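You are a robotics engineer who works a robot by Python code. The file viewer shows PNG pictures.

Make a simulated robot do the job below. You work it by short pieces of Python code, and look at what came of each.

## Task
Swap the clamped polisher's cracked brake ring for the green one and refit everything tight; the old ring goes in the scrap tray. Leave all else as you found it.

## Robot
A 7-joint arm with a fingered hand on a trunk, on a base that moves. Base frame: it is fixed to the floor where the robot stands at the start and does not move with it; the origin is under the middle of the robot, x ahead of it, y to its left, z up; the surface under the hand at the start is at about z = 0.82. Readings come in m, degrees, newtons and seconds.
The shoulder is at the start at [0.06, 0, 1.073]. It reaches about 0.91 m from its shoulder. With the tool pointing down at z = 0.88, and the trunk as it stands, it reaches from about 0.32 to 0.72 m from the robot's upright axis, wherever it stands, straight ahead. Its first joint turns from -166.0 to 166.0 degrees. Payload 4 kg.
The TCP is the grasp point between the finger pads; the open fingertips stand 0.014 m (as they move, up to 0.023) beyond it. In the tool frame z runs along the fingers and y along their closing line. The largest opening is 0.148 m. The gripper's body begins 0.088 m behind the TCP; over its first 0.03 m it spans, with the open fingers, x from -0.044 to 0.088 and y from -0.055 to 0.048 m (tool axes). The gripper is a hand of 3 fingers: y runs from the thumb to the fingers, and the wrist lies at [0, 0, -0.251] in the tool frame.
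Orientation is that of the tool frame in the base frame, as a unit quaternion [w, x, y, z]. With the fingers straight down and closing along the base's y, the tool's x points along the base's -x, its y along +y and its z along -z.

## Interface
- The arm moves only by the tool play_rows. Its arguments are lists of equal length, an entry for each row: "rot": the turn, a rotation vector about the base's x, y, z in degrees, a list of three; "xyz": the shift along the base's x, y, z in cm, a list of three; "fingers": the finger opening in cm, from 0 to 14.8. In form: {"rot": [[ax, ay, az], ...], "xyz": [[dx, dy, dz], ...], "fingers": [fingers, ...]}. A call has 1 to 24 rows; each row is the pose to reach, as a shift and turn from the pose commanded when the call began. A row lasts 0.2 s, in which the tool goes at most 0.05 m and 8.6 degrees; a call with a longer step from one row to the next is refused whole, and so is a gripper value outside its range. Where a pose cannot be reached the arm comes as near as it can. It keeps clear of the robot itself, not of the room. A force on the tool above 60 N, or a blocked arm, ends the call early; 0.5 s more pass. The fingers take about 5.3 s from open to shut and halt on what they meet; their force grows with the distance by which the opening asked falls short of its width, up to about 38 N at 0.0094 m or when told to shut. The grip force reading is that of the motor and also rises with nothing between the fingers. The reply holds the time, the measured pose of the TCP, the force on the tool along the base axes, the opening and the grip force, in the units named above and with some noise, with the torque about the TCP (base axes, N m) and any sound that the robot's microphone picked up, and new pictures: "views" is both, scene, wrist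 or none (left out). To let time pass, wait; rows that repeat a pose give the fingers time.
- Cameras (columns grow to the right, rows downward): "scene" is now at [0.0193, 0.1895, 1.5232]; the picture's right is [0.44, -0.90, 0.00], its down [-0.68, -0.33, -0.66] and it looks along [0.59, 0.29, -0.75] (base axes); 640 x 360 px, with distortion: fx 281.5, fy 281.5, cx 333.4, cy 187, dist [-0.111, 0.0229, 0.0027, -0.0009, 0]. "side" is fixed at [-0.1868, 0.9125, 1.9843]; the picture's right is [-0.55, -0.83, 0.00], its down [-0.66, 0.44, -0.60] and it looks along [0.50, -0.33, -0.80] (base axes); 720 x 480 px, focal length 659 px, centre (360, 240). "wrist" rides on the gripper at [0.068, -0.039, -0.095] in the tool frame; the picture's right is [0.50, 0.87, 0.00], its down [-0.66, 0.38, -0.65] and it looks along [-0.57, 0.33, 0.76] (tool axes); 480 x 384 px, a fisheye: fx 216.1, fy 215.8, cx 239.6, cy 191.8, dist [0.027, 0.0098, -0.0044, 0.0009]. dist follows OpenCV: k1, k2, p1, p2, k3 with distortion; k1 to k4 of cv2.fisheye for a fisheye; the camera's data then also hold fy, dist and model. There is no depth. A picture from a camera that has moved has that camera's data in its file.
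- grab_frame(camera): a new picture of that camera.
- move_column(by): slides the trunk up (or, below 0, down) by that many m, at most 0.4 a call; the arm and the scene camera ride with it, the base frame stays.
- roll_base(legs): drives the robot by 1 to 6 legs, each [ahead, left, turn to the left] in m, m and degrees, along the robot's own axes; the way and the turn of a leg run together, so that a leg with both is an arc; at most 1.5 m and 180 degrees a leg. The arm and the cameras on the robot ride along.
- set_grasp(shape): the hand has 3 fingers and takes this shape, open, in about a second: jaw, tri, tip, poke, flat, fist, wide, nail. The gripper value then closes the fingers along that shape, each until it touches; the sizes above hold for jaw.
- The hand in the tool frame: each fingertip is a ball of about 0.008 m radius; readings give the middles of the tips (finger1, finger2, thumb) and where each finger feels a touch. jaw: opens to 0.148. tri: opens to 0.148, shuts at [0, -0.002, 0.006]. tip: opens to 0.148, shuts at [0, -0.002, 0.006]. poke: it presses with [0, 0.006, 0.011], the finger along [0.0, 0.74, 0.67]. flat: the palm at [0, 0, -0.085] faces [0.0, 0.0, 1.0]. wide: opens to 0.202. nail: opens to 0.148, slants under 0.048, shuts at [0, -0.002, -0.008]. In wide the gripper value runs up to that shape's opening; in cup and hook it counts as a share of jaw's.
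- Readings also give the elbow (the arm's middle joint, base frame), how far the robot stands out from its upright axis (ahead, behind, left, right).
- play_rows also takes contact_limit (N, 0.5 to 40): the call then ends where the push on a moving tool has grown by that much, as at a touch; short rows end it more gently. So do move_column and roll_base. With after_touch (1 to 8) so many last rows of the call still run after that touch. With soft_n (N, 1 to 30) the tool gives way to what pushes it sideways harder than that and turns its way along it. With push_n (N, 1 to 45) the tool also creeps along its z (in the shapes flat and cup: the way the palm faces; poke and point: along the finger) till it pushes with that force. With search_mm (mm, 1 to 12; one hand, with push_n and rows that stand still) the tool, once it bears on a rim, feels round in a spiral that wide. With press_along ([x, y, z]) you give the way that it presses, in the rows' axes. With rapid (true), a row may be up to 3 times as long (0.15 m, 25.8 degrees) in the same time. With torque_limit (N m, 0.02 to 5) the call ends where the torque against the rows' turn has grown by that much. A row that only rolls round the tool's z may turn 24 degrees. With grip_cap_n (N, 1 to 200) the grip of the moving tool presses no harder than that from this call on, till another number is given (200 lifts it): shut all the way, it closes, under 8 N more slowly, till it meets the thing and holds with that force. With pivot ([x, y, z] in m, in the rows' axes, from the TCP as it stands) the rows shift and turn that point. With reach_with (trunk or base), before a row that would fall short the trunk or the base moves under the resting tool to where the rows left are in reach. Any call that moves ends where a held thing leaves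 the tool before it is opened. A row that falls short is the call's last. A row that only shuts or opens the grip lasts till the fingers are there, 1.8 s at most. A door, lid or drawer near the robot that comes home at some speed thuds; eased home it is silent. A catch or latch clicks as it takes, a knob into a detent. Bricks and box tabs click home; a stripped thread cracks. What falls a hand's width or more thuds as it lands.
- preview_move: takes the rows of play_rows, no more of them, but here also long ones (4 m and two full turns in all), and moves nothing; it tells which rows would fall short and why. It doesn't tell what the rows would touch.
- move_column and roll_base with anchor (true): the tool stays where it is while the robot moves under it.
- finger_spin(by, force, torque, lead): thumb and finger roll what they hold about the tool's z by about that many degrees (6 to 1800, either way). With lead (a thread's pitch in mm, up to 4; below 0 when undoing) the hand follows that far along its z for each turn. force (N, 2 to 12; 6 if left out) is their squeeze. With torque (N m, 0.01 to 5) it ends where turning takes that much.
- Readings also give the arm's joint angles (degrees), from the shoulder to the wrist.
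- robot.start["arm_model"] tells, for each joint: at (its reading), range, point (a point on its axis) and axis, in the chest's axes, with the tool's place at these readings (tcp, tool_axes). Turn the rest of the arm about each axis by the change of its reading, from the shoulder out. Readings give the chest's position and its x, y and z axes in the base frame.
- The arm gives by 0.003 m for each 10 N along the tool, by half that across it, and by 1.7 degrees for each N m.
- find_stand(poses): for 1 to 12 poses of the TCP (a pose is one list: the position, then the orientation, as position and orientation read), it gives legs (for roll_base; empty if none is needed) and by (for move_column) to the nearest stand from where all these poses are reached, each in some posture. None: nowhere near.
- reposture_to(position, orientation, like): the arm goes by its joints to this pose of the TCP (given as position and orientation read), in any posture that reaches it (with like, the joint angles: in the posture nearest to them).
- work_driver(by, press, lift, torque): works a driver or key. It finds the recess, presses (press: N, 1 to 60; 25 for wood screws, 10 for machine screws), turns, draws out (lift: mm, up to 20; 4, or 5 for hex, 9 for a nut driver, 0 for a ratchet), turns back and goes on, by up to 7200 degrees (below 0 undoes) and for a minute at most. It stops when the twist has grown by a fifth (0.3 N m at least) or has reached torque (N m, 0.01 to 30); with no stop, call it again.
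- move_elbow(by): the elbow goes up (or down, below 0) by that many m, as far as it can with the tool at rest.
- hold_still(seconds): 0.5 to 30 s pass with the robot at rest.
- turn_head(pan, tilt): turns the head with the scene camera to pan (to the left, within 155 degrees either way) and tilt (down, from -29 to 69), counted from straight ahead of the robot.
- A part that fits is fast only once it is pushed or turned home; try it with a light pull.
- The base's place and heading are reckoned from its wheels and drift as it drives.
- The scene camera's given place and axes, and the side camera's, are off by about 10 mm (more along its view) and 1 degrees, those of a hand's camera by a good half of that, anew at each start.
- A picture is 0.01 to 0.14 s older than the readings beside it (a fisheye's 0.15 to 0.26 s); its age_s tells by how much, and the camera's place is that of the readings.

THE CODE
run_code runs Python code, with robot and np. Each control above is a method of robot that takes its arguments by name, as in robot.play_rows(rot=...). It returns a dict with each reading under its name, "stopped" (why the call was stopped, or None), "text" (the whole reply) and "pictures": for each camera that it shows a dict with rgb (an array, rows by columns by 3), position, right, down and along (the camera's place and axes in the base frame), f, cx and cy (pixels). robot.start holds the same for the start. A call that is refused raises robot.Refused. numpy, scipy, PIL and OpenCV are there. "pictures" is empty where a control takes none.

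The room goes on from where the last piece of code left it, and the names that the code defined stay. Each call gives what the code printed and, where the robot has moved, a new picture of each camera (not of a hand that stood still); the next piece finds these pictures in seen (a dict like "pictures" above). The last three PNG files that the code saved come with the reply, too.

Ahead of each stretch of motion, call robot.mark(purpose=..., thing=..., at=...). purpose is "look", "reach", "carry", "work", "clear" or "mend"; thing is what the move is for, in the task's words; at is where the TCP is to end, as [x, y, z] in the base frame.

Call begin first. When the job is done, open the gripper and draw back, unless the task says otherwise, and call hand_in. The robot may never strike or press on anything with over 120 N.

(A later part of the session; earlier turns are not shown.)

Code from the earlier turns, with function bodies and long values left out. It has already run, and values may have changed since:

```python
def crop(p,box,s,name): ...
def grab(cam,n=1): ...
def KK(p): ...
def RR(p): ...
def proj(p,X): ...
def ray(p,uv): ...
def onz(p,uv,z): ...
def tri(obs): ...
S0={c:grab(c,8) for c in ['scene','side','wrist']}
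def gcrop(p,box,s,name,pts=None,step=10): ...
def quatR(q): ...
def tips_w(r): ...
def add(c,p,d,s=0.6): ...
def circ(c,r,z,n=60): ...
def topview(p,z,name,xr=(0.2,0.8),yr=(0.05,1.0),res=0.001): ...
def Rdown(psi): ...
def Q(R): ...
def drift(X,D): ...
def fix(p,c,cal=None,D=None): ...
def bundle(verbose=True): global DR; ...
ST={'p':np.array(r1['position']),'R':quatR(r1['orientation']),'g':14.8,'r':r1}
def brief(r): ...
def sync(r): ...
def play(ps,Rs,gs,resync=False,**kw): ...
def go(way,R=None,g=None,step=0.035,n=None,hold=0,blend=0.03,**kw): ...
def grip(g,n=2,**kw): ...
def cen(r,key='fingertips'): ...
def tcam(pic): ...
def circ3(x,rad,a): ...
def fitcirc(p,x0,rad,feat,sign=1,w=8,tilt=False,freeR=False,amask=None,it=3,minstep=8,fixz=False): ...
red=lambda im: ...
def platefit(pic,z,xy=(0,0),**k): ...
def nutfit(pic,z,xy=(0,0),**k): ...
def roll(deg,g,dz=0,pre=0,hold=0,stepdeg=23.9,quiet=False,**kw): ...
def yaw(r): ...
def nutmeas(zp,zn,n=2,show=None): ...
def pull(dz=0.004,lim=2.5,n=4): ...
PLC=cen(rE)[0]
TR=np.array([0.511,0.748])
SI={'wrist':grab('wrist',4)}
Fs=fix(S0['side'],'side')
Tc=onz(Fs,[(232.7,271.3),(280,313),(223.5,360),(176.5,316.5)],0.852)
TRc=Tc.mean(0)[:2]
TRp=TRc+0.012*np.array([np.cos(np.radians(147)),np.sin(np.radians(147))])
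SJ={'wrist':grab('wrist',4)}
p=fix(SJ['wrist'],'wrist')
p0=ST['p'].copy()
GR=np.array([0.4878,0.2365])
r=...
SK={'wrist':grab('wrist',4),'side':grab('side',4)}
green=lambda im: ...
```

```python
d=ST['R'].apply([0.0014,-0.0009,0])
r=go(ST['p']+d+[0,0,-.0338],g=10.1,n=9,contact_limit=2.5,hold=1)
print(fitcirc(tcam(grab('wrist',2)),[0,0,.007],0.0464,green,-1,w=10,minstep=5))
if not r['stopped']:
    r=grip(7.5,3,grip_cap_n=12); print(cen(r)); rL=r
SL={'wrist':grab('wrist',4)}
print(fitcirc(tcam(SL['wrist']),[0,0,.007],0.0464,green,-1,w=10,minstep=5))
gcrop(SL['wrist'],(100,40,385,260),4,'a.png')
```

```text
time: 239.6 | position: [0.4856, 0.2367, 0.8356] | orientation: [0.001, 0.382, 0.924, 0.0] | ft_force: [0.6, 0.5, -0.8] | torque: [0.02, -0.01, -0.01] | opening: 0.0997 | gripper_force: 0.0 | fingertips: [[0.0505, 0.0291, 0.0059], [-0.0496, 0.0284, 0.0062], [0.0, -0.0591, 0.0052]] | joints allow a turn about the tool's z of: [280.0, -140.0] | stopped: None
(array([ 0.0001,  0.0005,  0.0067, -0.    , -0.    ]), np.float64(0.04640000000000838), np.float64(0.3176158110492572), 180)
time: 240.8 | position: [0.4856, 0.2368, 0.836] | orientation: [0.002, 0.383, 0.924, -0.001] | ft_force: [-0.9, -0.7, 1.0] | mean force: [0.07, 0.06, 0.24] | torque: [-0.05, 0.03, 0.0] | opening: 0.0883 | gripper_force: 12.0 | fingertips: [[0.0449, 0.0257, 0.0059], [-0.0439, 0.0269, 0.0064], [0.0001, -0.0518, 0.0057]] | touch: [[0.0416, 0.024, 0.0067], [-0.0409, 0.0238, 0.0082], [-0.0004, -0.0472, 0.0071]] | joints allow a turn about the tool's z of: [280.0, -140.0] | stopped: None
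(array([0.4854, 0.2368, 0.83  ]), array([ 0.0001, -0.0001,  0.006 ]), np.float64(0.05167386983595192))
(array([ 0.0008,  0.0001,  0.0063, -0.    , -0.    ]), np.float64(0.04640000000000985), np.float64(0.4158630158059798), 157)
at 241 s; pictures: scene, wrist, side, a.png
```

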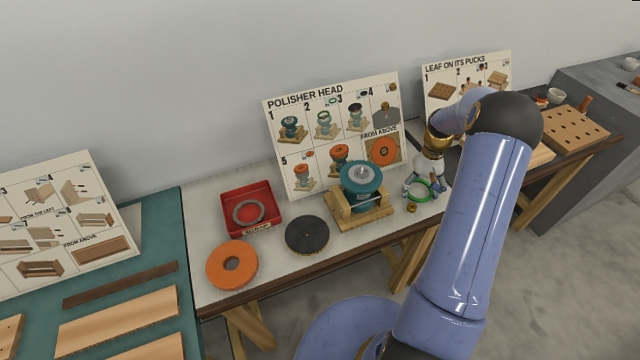

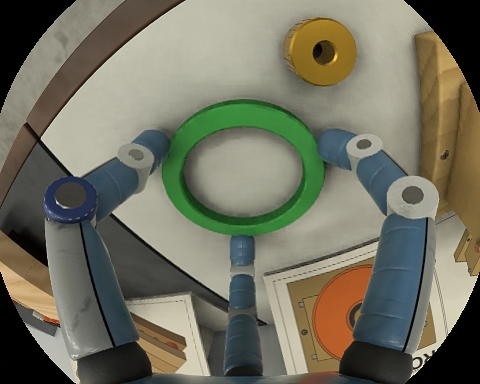

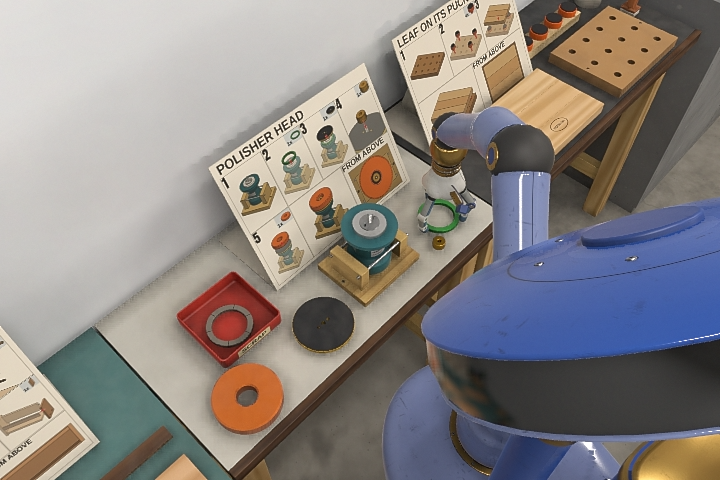

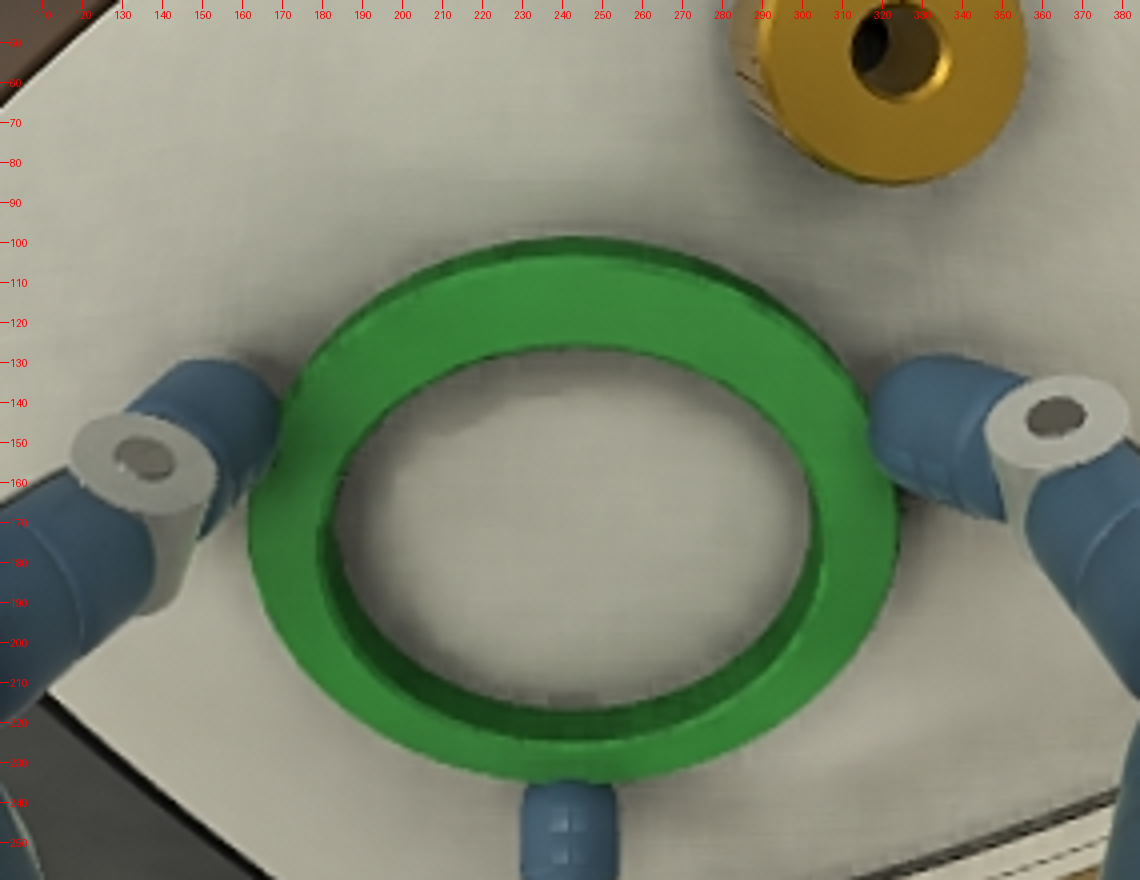

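```python
C=np.array([0.4692,0.4384])
robot.mark(purpose="carry",thing="green brake ring",at=[C[0],C[1],0.97])
p0=ST['p'].copy()
r=go([p0+[0,0,.05],[0.482,0.25,1.04],[C[0],C[1]-.012,1.05],[C[0],C[1],1.02],[C[0],C[1],0.985]],Rdown(-30),blend=0.05,n=21,hold=3)
SM={'wrist':grab('wrist',4)}; rM=r
p=tcam(SM['wrist'])
print(fitcirc(p,[0,0,.007],0.0464,green,-1,w=10,minstep=5))
far=lambda a:np.abs((a-150+180)%360-180)<85
fb=fitcirc(p,[0,0,.021],0.0326,red,-1,w=6,amask=far); print('boss',fb)
gcrop(p,(140,80,345,250),6,'a.png',pts=proj(p,circ3(fb[0],fb[1],np.linspace(0,6.28,60))))
```

```text
time: 245.9 | position: [0.4677, 0.4369, 0.9868] | orientation: [-0.001, 0.259, 0.966, -0.003] | ft_force: [0.1, -0.9, -0.2] | mean force: [0.06, 0.16, -0.46] | torque: [0.01, -0.05, 0.0] | opening: 0.0882 | gripper_force: 12.0 | fingertips: [[0.0449, 0.0257, 0.0059], [-0.0439, 0.0269, 0.0064], [0.0001, -0.0518, 0.0057]] | touch: [[0.0411, 0.0237, 0.0071], [-0.0409, 0.0234, 0.0077], [0.0001, -0.0467, 0.0078]] | joints allow a turn about the tool's z of: [290.0, -150.0] | stopped: None
(array([ 0.0014, -0.0002,  0.0061, -0.    , -0.    ]), np.float64(0.046400000000012875), np.float64(0.7391548233788645), 153)
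boss (array([ 0.0006,  0.0025,  0.0224, -0.    , -0.    ]), np.float64(0.0326), np.float64(0.03103245384873712), 85)
at 246 s; pictures: scene, wrist, side, a.png
```

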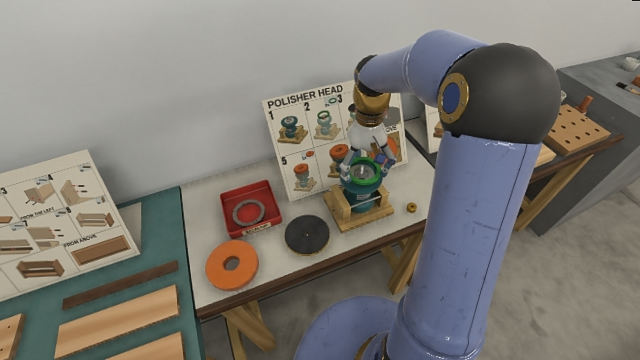

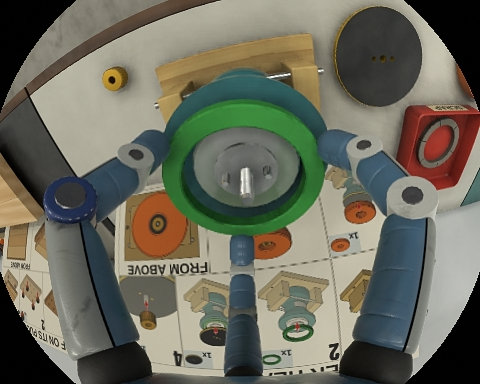

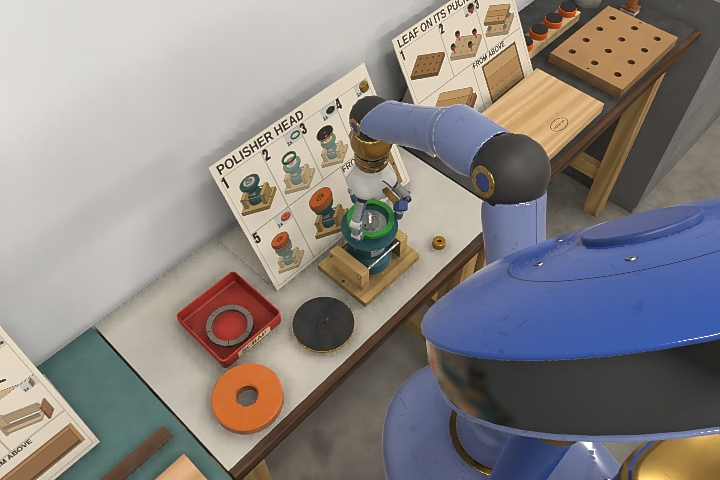

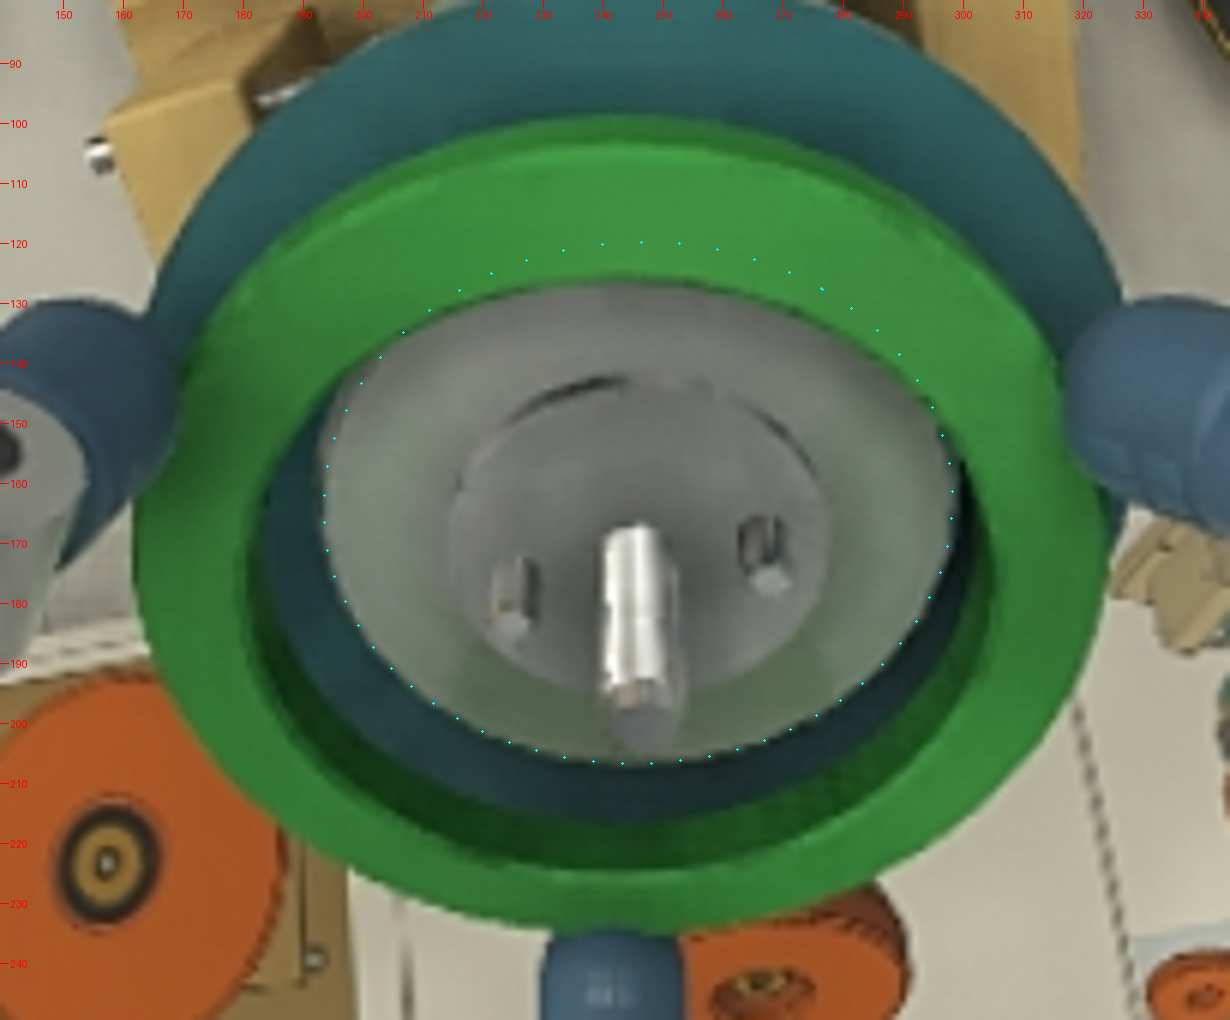

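```python
r=go([0.469,0.4386,0.967],n=10,contact_limit=3,hold=1)
SN={'wrist':grab('wrist',4),'side':grab('side',4)}; rN=r
p=tcam(SN['wrist'])
print(fitcirc(p,[0,0,.007],0.0464,green,-1,w=10,minstep=5))
fb=fitcirc(p,[0,0,.007],0.0326,red,-1,w=6); print('boss',fb)
gcrop(p,(140,80,345,250),6,'a.png',pts=proj(p,circ3(fb[0],fb[1],np.linspace(0,6.28,60))))
```

```text
time: 248.3 | position: [0.4692, 0.4391, 0.9721] | orientation: [-0.001, 0.259, 0.966, -0.003] | ft_force: [0.9, -0.5, 0.3] | torque: [-0.04, -0.02, 0.0] | opening: 0.0879 | gripper_force: 12.2 | fingertips: [[0.0449, 0.0257, 0.0059], [-0.0439, 0.0269, 0.0064], [0.0001, -0.0518, 0.0057]] | touch: [[0.0413, 0.0227, 0.008], [-0.0412, 0.0238, 0.008], [-0.0013, -0.0471, 0.0079]] | joints allow a turn about the tool's z of: [290.0, -150.0] | stopped in row 10: the force on the tool changed by as much as was asked; the commanded pose now lies on the row's line, as far along as the tool got | stopped: stopped in row 10: the force on the tool changed by as much as was asked; the commanded pose now lies on the row's line, as far along as the tool got
(array([ 0.    ,  0.0005,  0.0068, -0.    ,  0.    ]), np.float64(0.04640000000000419), np.float64(0.4331778050062929), 154)
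boss (array([ 0.0001,  0.0003,  0.0077, -0.    ,  0.    ]), np.float64(0.03260000000001519), np.float64(0.22027526260881475), 178)
at 248 s; pictures: scene, wrist, side, a.png
```

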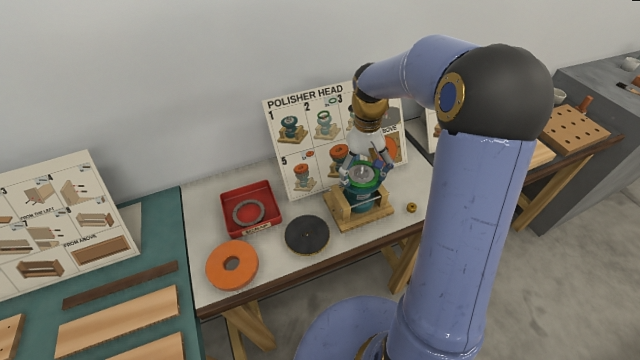

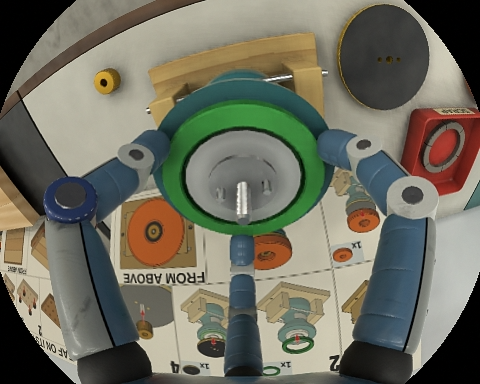

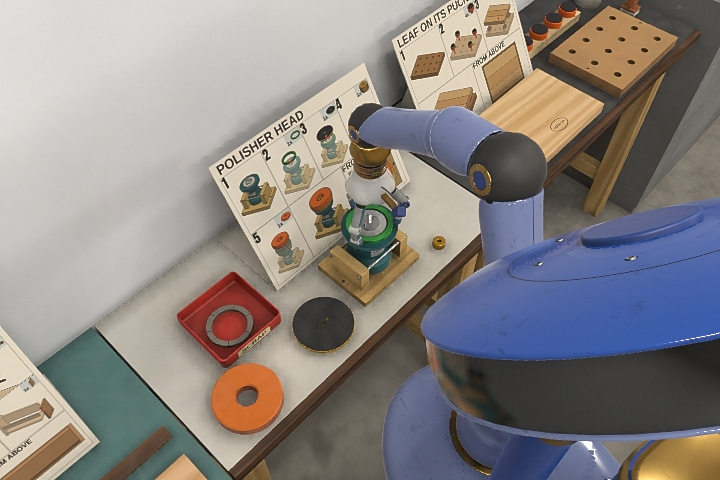

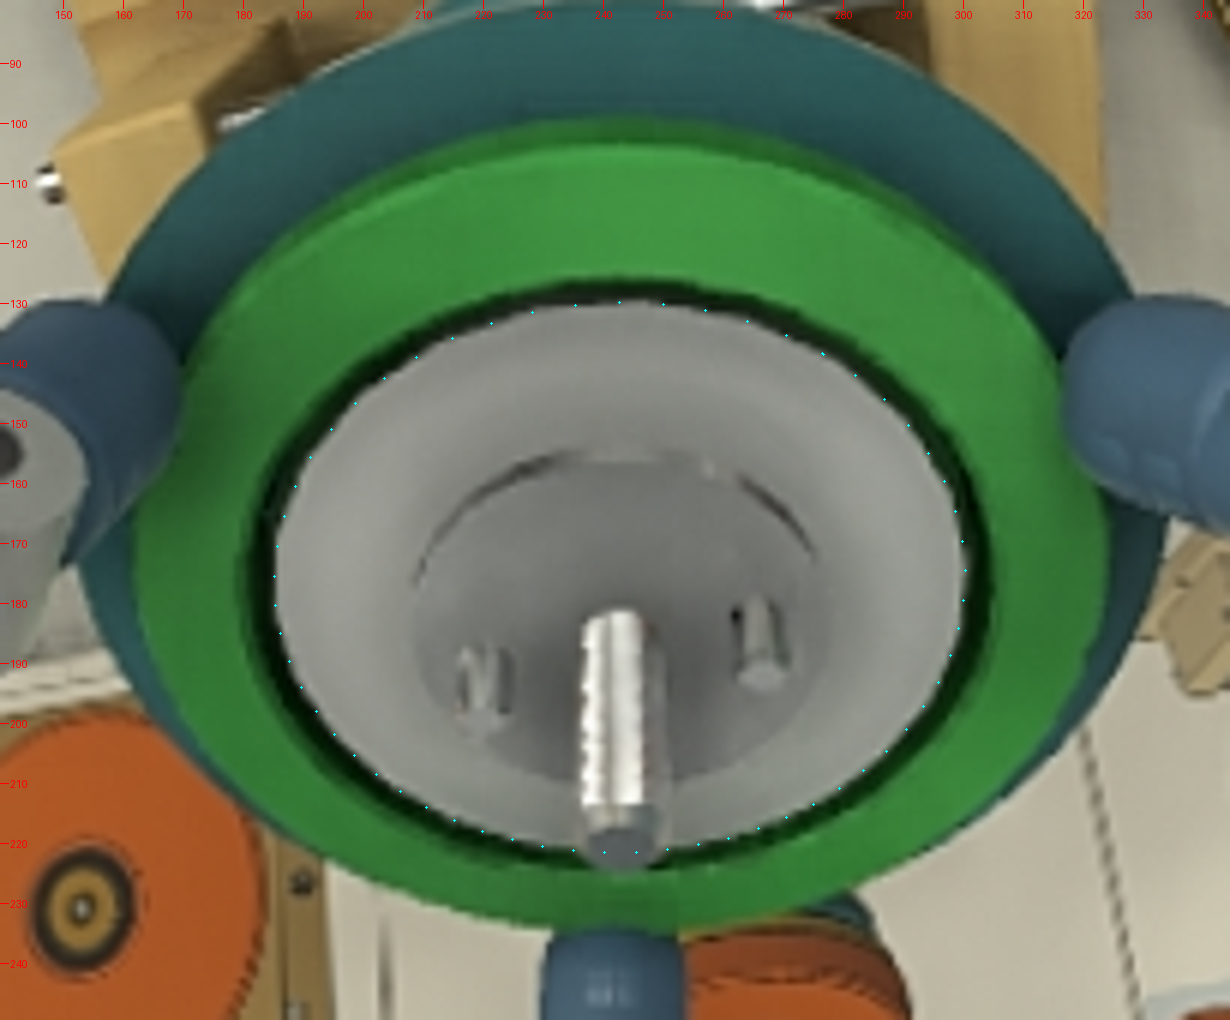

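```python
ST['R']=Rdown(-30)
robot.mark(purpose="work",thing="green brake ring",at=[C[0],C[1],0.97])
r=go(ST['p']+[0,0,-.0025],n=2,hold=2)
p=tcam(grab('wrist',3))
print(fitcirc(p,[0,0,.007],0.0464,green,-1,w=10,minstep=5)); print('boss',fitcirc(p,[0,0,.007],0.0326,red,-1,w=6))
robot.mark(purpose="clear",thing="green brake ring",at=[C[0],C[1],1.02])
p0=ST['p']+[0,0,.0015]
r=play([p0,p0,p0+[0,0,.008],p0+[0,0,.025],p0+[0,0,.05]],[ST['R']]*5,[7.5]+[10.4]*4)
SO={'wrist':grab('wrist',4)}; rO=r
robot.mark(purpose="reach",thing="backing plate",at=[PLC[0],PLC[1],0.837])
r=go([[0.462,0.455,1.045],[0.402,0.59,1.03],[PLC[0],PLC[1],0.95],[PLC[0],PLC[1],0.866]],g=13.8,blend=0.04,step=.03,hold=3)
SP={'wrist':grab('wrist',4),'scene':grab('scene',4)}; rP=r
fP=platefit(SP['wrist'],.034,tilt=True); print(fP)
gcrop(SO['wrist'],(140,40,345,235),5,'a.png')
gcrop(SP['wrist'],(190,110,290,200),10,'b.png')
```

```text
time: 249.2 | position: [0.4692, 0.4375, 0.9706] | orientation: [0.001, 0.259, 0.966, -0.002] | ft_force: [2.0, 0.6, 2.7] | mean force: [2.27, 0.35, 2.19] | torque: [-0.01, -0.04, 0.03] | opening: 0.0879 | gripper_force: 12.8 | fingertips: [[0.0449, 0.0257, 0.0059], [-0.0439, 0.0269, 0.0064], [0.0001, -0.0518, 0.0057]] | touch: [[0.0408, 0.0228, 0.0075], [-0.0405, 0.0248, 0.0074], [-0.0012, -0.0473, 0.0079]] | joints allow a turn about the tool's z of: [290.0, -150.0] | stopped: None
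(array([ 0.0002,  0.0005,  0.0061, -0.    , -0.    ]), np.float64(0.04640000000000489), np.float64(0.4782968518269709), 155)
boss (array([ 0.0006,  0.0008,  0.0068, -0.    ,  0.    ]), np.float64(0.032600000000014596), np.float64(0.24475157162372965), 177)
time: 251.7 | position: [0.4681, 0.4387, 1.0214] | orientation: [0.0, 0.26, 0.966, -0.002] | ft_force: [0.5, 0.5, 0.1] | torque: [-0.01, 0.0, -0.04] | opening: 0.1012 | gripper_force: 0.0 | fingertips: [[0.0515, 0.0296, 0.006], [-0.0519, 0.0303, 0.0059], [-0.0003, -0.0595, 0.0054]] | joints allow a turn about the tool's z of: [250.0, -160.0] | stopped: None
time: 255.3 | position: [0.3968, 0.5986, 0.8662] | orientation: [-0.001, 0.26, 0.966, -0.003] | ft_force: [-0.7, 0.5, -0.8] | mean force: [-0.31, 0.34, 0.1] | torque: [0.02, 0.02, -0.03] | opening: 0.1372 | gripper_force: 0.1 | fingertips: [[0.0661, 0.0389, 0.0056], [-0.0666, 0.0389, 0.0061], [-0.0001, -0.0781, 0.0059]] | joints allow a turn about the tool's z of: [270.0, -180.0] | stopped: None
(array([ 0.0006,  0.001 ,  0.0327, -0.0059,  0.0036]), np.float64(0.06100000000000001), np.float64(0.014169380038024745), 180)
at 255 s; pictures: scene, wrist, side, a.png, b.png
```

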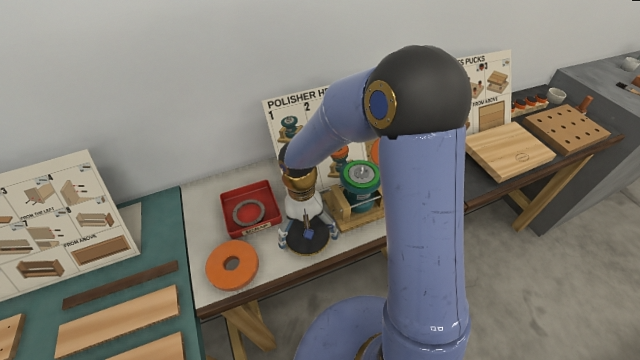

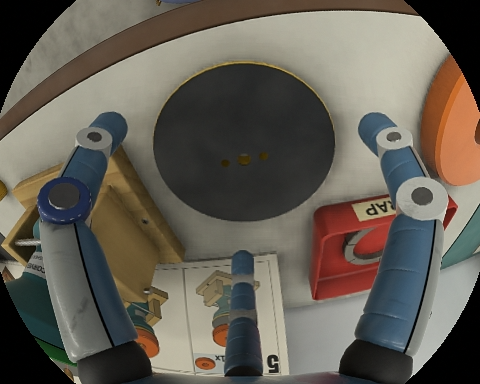

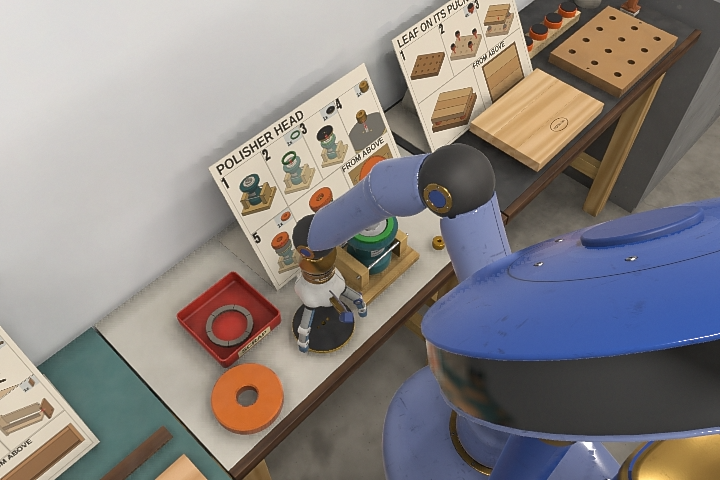

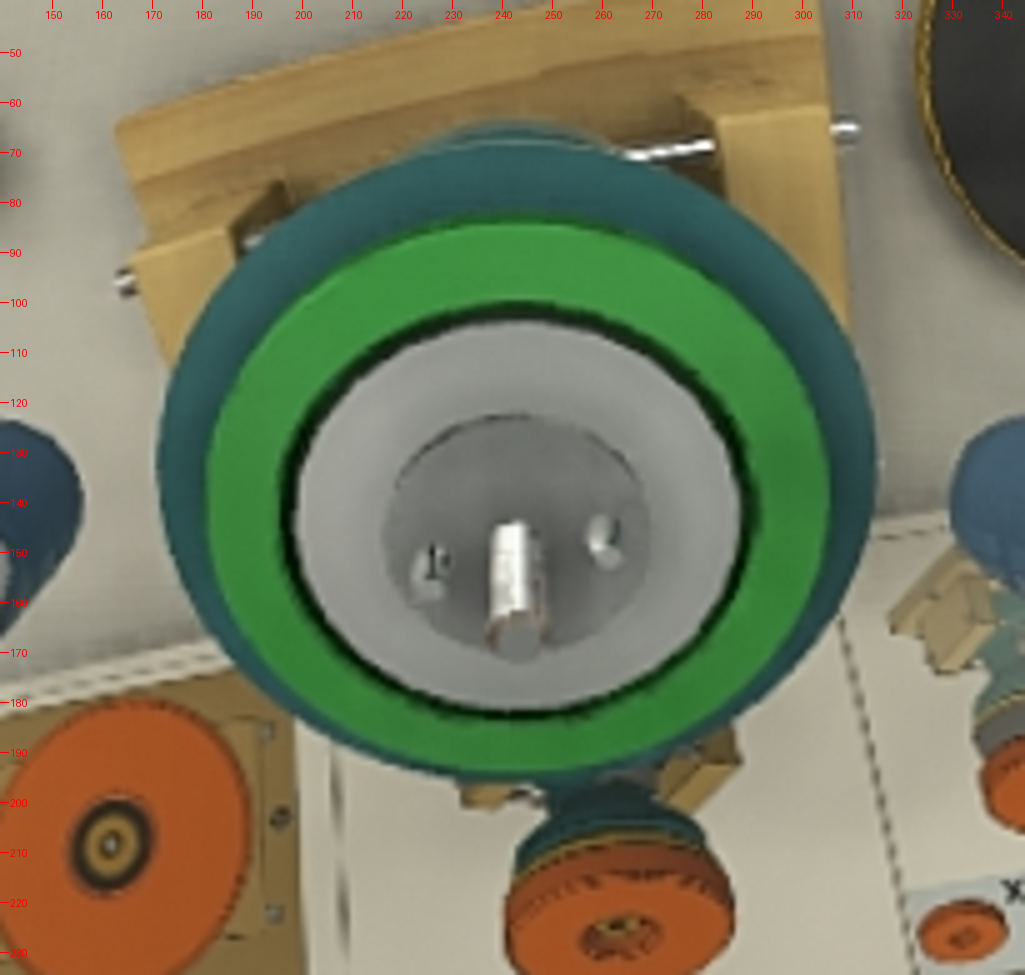

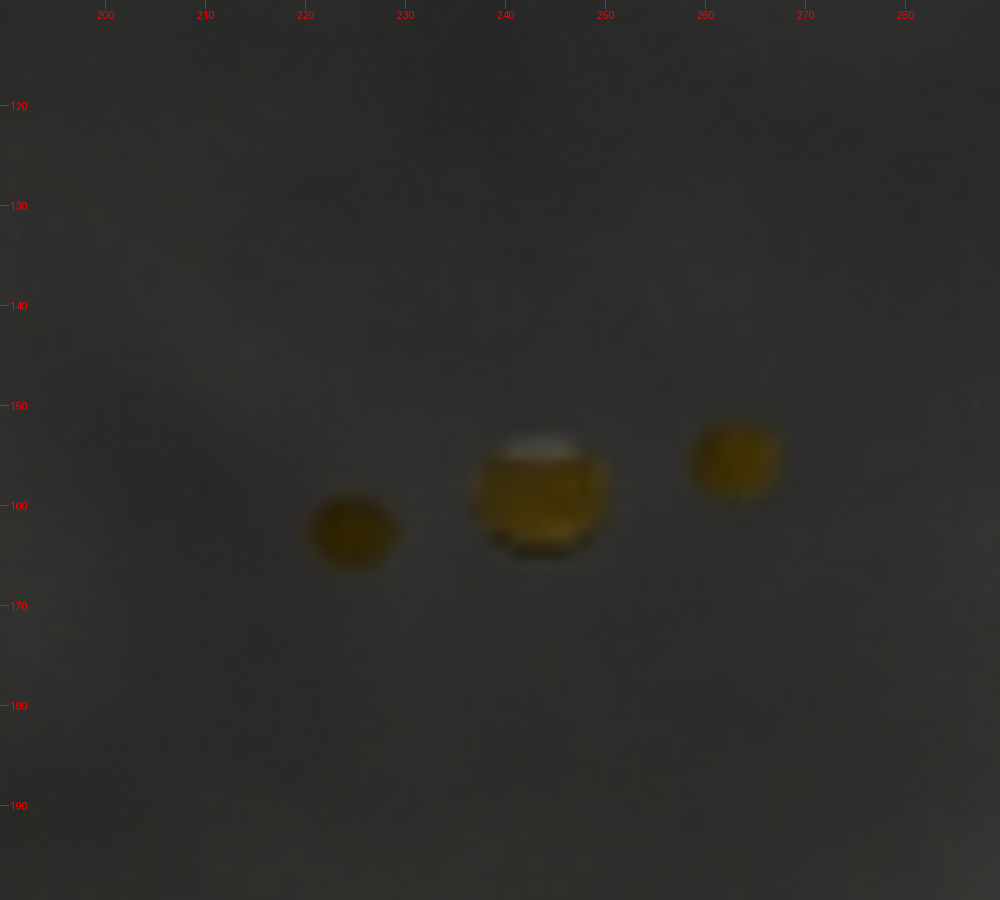

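```python
r=go(ST['p']+[0,0,-.0282],g=13.4,n=8,contact_limit=2.5,hold=1)
assert not r['stopped']
r=grip(10.5,3,grip_cap_n=16); print(cen(r))
print(platefit(grab('wrist',2),.0045,tilt=True))
assert 'touch' in r and np.array(r['touch'],float)[:,2].max()<0.011
robot.mark(purpose="carry",thing="backing plate",at=[C[0],C[1],0.982])
p0=ST['p'].copy()
r=go([p0+[0,0,.05],[0.40,0.592,1.045],[C[0]-.005,C[1]+.012,1.055],[C[0],C[1],1.035],[C[0],C[1],1.012]],blend=0.05,n=20,hold=3)
SQ={'wrist':grab('wrist',6),'side':grab('side',4)}; rQ=r
fQ=platefit(SQ['wrist'],.0045,tilt=True); print(fQ)
```

```text
time: 257.3 | position: [0.3957, 0.5979, 0.839] | orientation: [-0.001, 0.26, 0.966, -0.003] | ft_force: [0.6, 0.0, -1.0] | torque: [0.01, -0.01, 0.01] | opening: 0.1315 | gripper_force: 0.0 | fingertips: [[0.0645, 0.0371, 0.0063], [-0.0644, 0.0372, 0.0061], [0.0003, -0.0749, 0.0063]] | joints allow a turn about the tool's z of: [270.0, -180.0] | stopped: None
time: 258.7 | position: [0.3957, 0.5993, 0.8399] | orientation: [-0.001, 0.259, 0.966, -0.004] | ft_force: [0.3, 0.2, 3.2] | mean force: [0.2, 0.32, 1.42] | torque: [-0.09, 0.0, 0.01] | opening: 0.1176 | gripper_force: 15.9 | fingertips: [[0.057, 0.0319, 0.0068], [-0.0567, 0.0317, 0.0074], [-0.0007, -0.0657, 0.0081]] | touch: [[0.0524, 0.0299, 0.0078], [-0.0529, 0.0302, 0.0088], [0.0004, -0.0593, 0.0093]] | joints allow a turn about the tool's z of: [270.0, -180.0] | stopped: None
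(array([0.3953, 0.599 , 0.8325]), array([ 0.0002, -0.0004,  0.0074]), np.float64(0.0653261055146561))
(array([ 0.0002,  0.0004,  0.0071, -0.0077,  0.0011]), np.float64(0.06099999999999999), np.float64(0.04947148884028), 154)
time: 259.7 | position: [0.397, 0.5976, 0.8771] | orientation: [-0.001, 0.259, 0.966, -0.003] | ft_force: [-1.0, 0.2, 0.2] | torque: [-0.02, 0.03, 0.0] | opening: 0.1009 | gripper_force: 0.1 | fingertips: [[0.0519, 0.0293, 0.0052], [-0.0521, 0.0308, 0.0055], [0.0005, -0.0596, 0.0071]] | joints allow a turn about the tool's z of: [270.0, -180.0] | stopped in row 4: the held thing left the tool; the commanded pose is now the measured one | stopped: stopped in row 4: the held thing left the tool; the commanded pose is now the measured one
(array([-0.002 , -0.016 ,  0.0192, -0.4472, -0.2655]), np.float64(0.06099999999999993), np.float64(0.8674762261327469), 38)
at 260 s; pictures: scene, wrist, side
```

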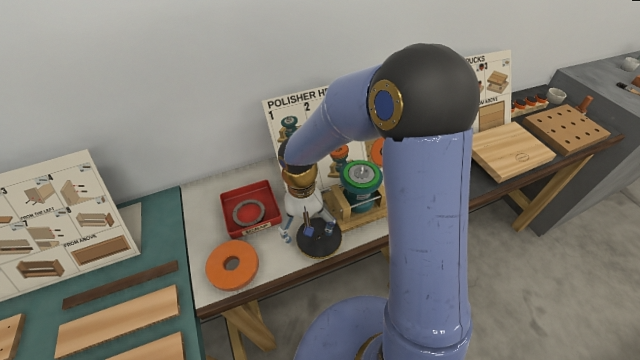

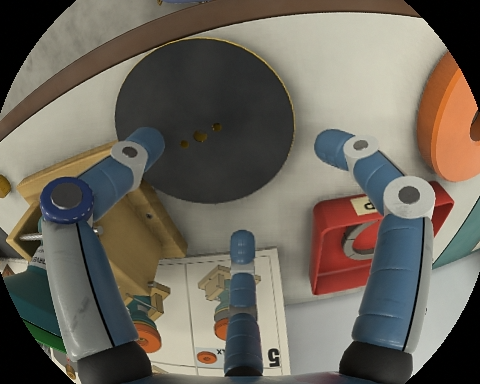

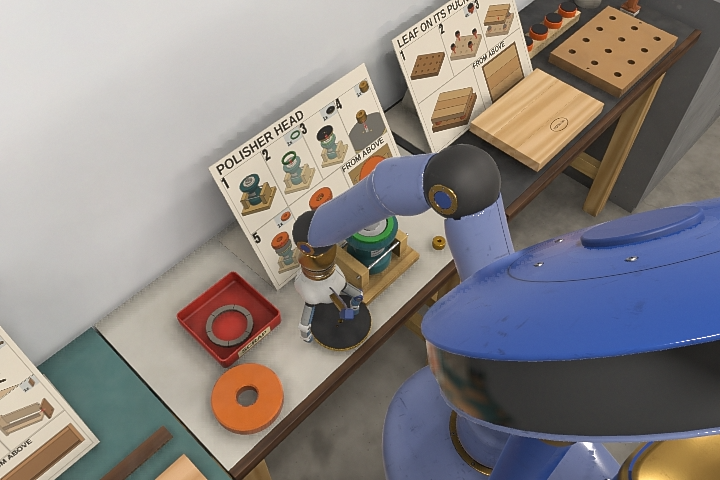

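```python
SQ={'wrist':grab('wrist',6),'side':grab('side',4),'scene':grab('scene',4)}
p=tcam(SQ['wrist']); X=onz(p,[(200,137)],0.044)[0]; print(X)
fQ=platefit(SQ['wrist'],.044,X[:2],tilt=True); print(fQ)
PL2=ST['p']+ST['R'].apply(fQ[0][:3]); print(PL2)
gcrop(SQ['wrist'],(0,0,320,280),4,'a.png')
topview(fix(SQ['wrist'],'wrist'),0.834,'b.png',xr=(0.28,0.52),yr=(0.44,0.72),res=0.0003);
```

```text
[-0.0045 -0.03    0.044 ]
(array([-0.0014, -0.0311,  0.04  , -0.0098,  0.0014]), np.float64(0.0609999999999999), np.float64(0.21364595724888494), 165)
[0.3826 0.5698 0.8373]
at 260 s; pictures: a.png, b.png
```

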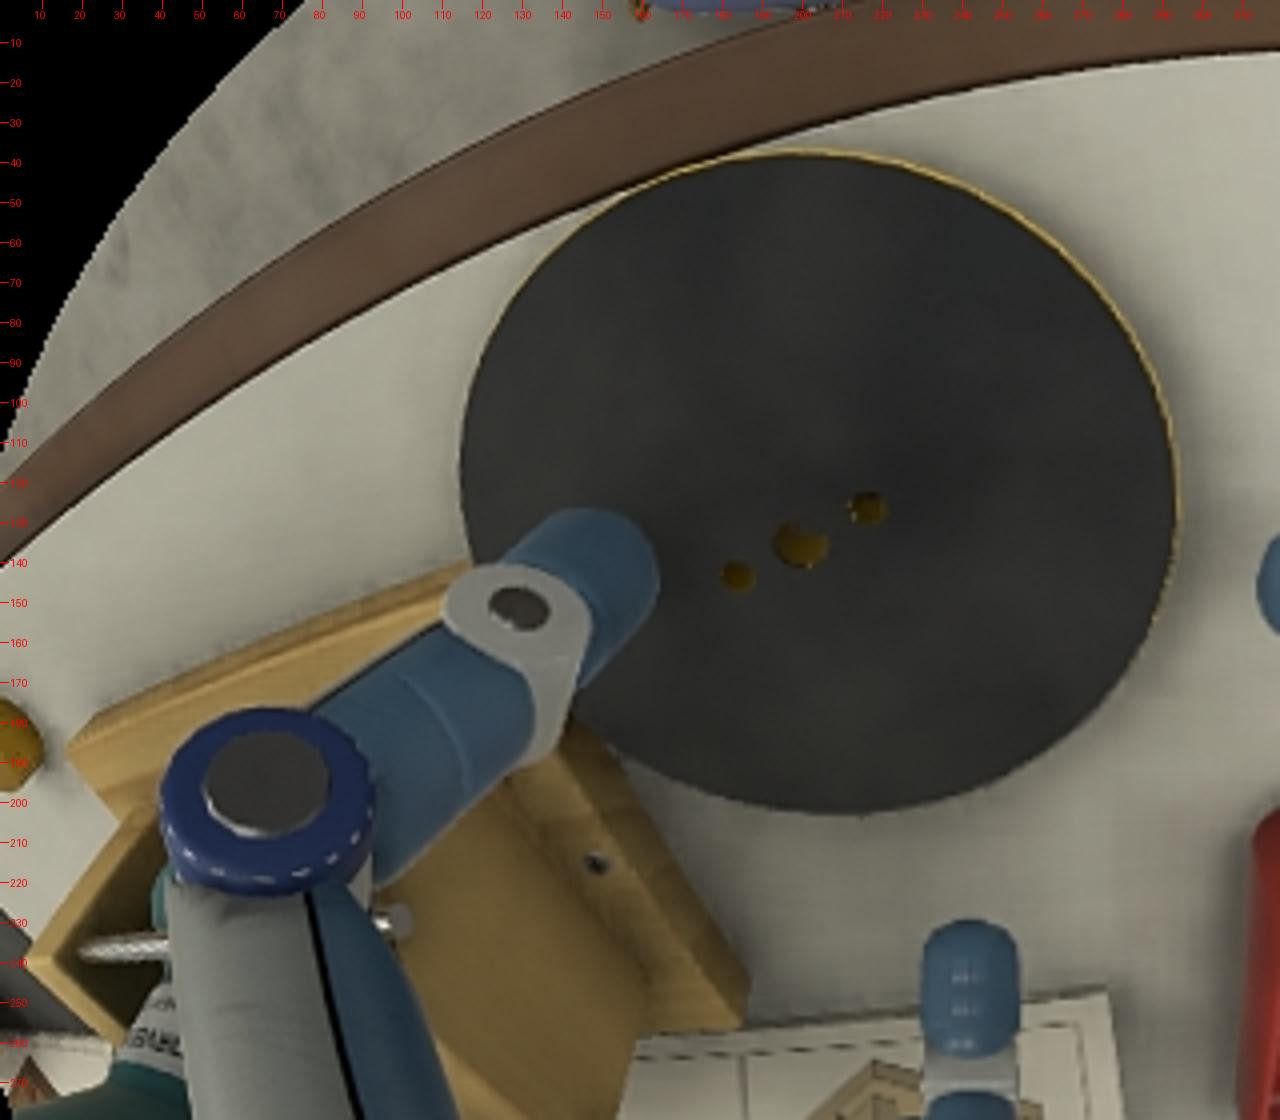

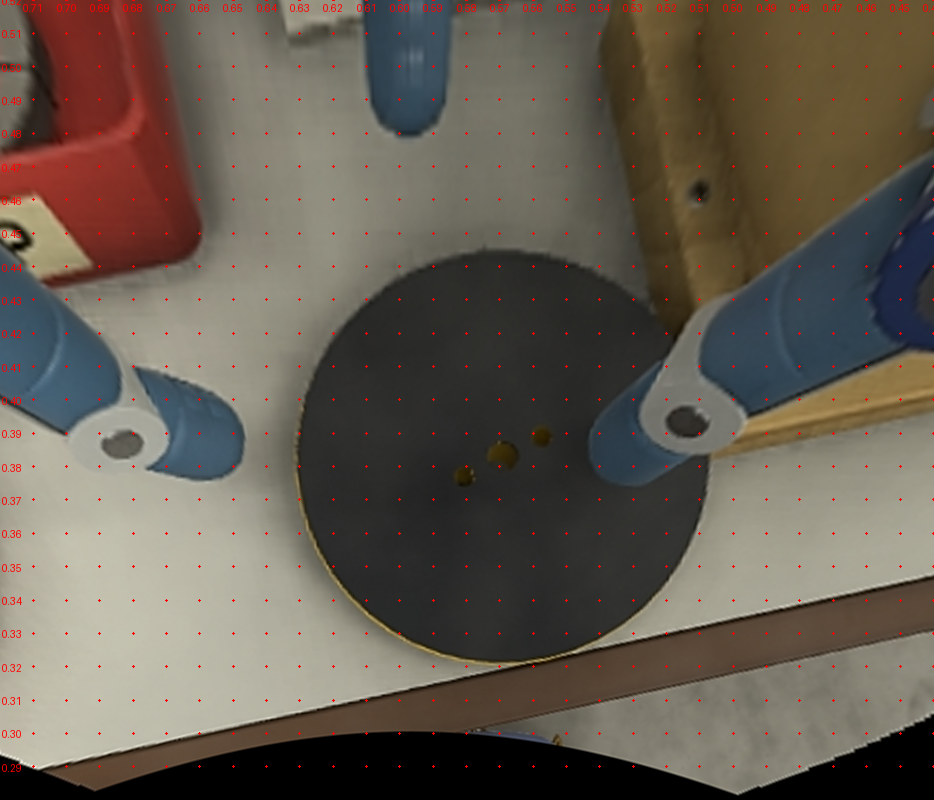

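```python
robot.mark(purpose="mend",thing="backing plate",at=[0.383,0.5695,0.836])
r=go([0.3828,0.5695,0.864],Rdown(-30),g=13.8,n=6,hold=3)
SR={'wrist':grab('wrist',6)}; rR=r
fR=platefit(SR['wrist'],.031,tilt=True); print(fR)
gcrop(SR['wrist'],(80,20,400,280),3,'a.png')
```

```text
time: 261.6 | position: [0.3829, 0.5697, 0.8654] | orientation: [-0.001, 0.259, 0.966, 0.003] | ft_force: [-0.5, 0.9, 0.1] | mean force: [-0.31, 0.06, -0.05] | torque: [-0.01, -0.01, -0.04] | opening: 0.1379 | gripper_force: 0.1 | fingertips: [[0.0672, 0.0387, 0.0058], [-0.0673, 0.0388, 0.006], [-0.0003, -0.0772, 0.0064]] | joints allow a turn about the tool's z of: [280.0, -180.0] | stopped: None
(array([ 0.0013, -0.0012,  0.0312,  0.0068,  0.0018]), np.float64(0.060999999999999964), np.float64(0.09919962540182137), 170)
at 262 s; pictures: scene, wrist, side, a.png
```

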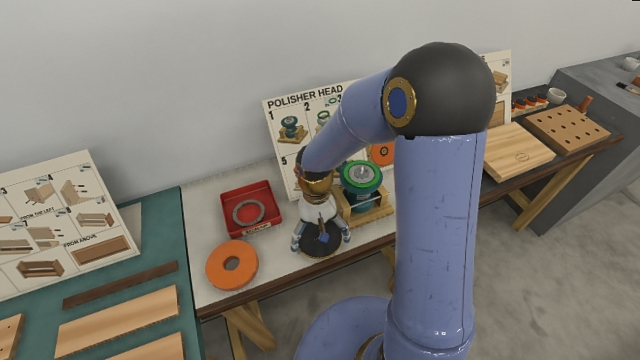

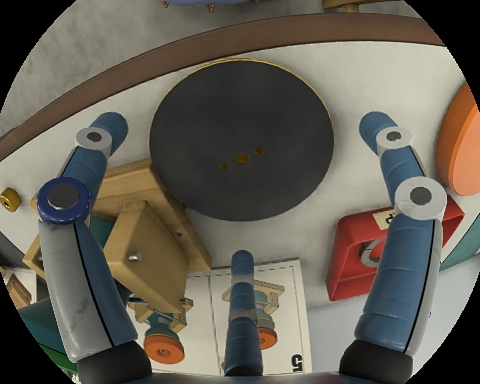

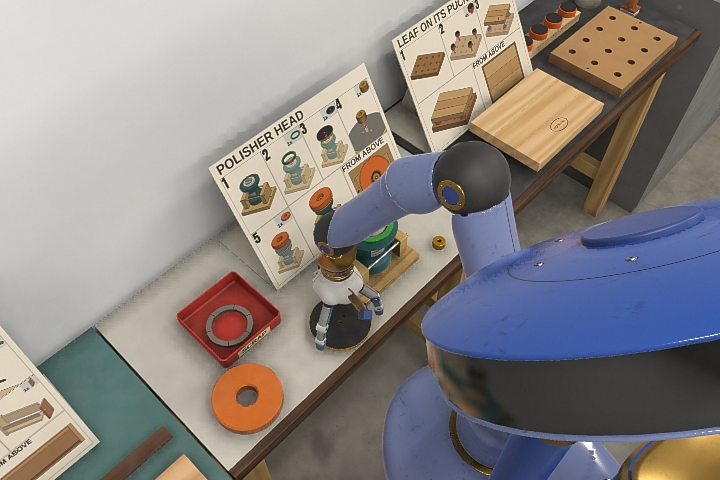

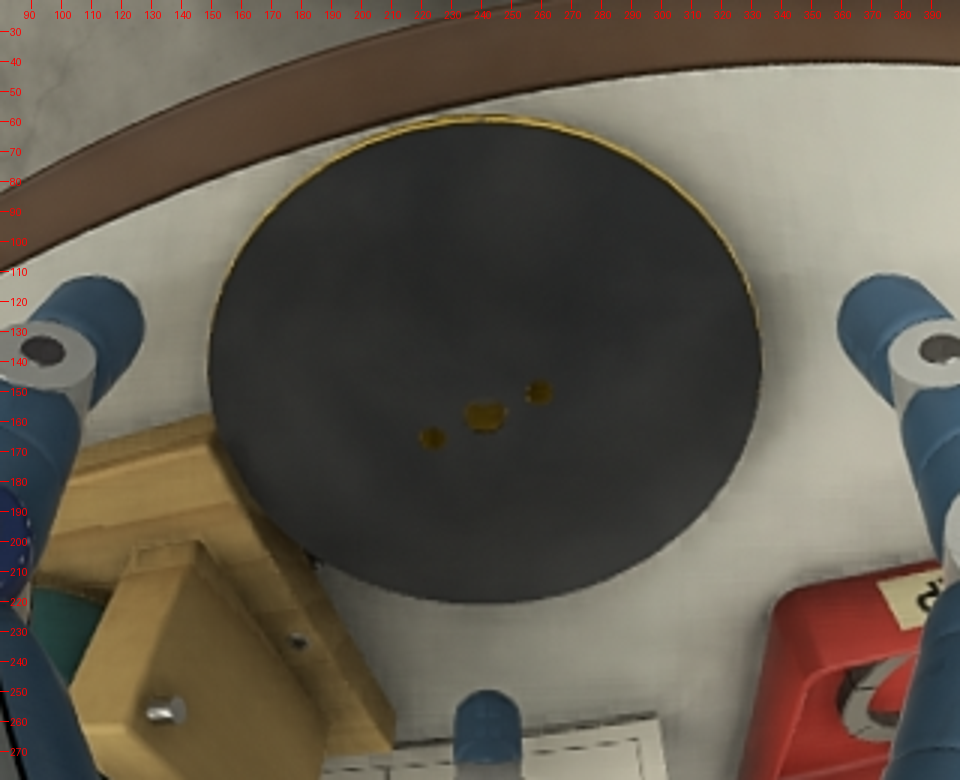

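```python
d=ST['R'].apply([0.001,-0.0008,0])
r=go(ST['p']+d+[0,0,-.0285],g=13.2,n=8,contact_limit=2.5,hold=2)
f=platefit(grab('wrist',3),.003,tilt=True); print(f)
```

```text
time: 263.8 | position: [0.3808, 0.5699, 0.8354] | orientation: [-0.001, 0.259, 0.966, 0.003] | ft_force: [0.1, 0.3, 0.2] | mean force: [0.01, -0.11, -0.18] | torque: [-0.02, 0.02, -0.01] | opening: 0.1301 | gripper_force: 0.1 | fingertips: [[0.0642, 0.0369, 0.0058], [-0.0641, 0.0363, 0.0058], [0.0004, -0.0743, 0.006]] | joints allow a turn about the tool's z of: [280.0, -180.0] | stopped: None
(array([-0.001 , -0.0001,  0.0027,  0.0018, -0.004 ]), np.float64(0.06099999999999989), np.float64(0.033706175988548304), 148)
at 264 s; pictures: scene, wrist, side
```

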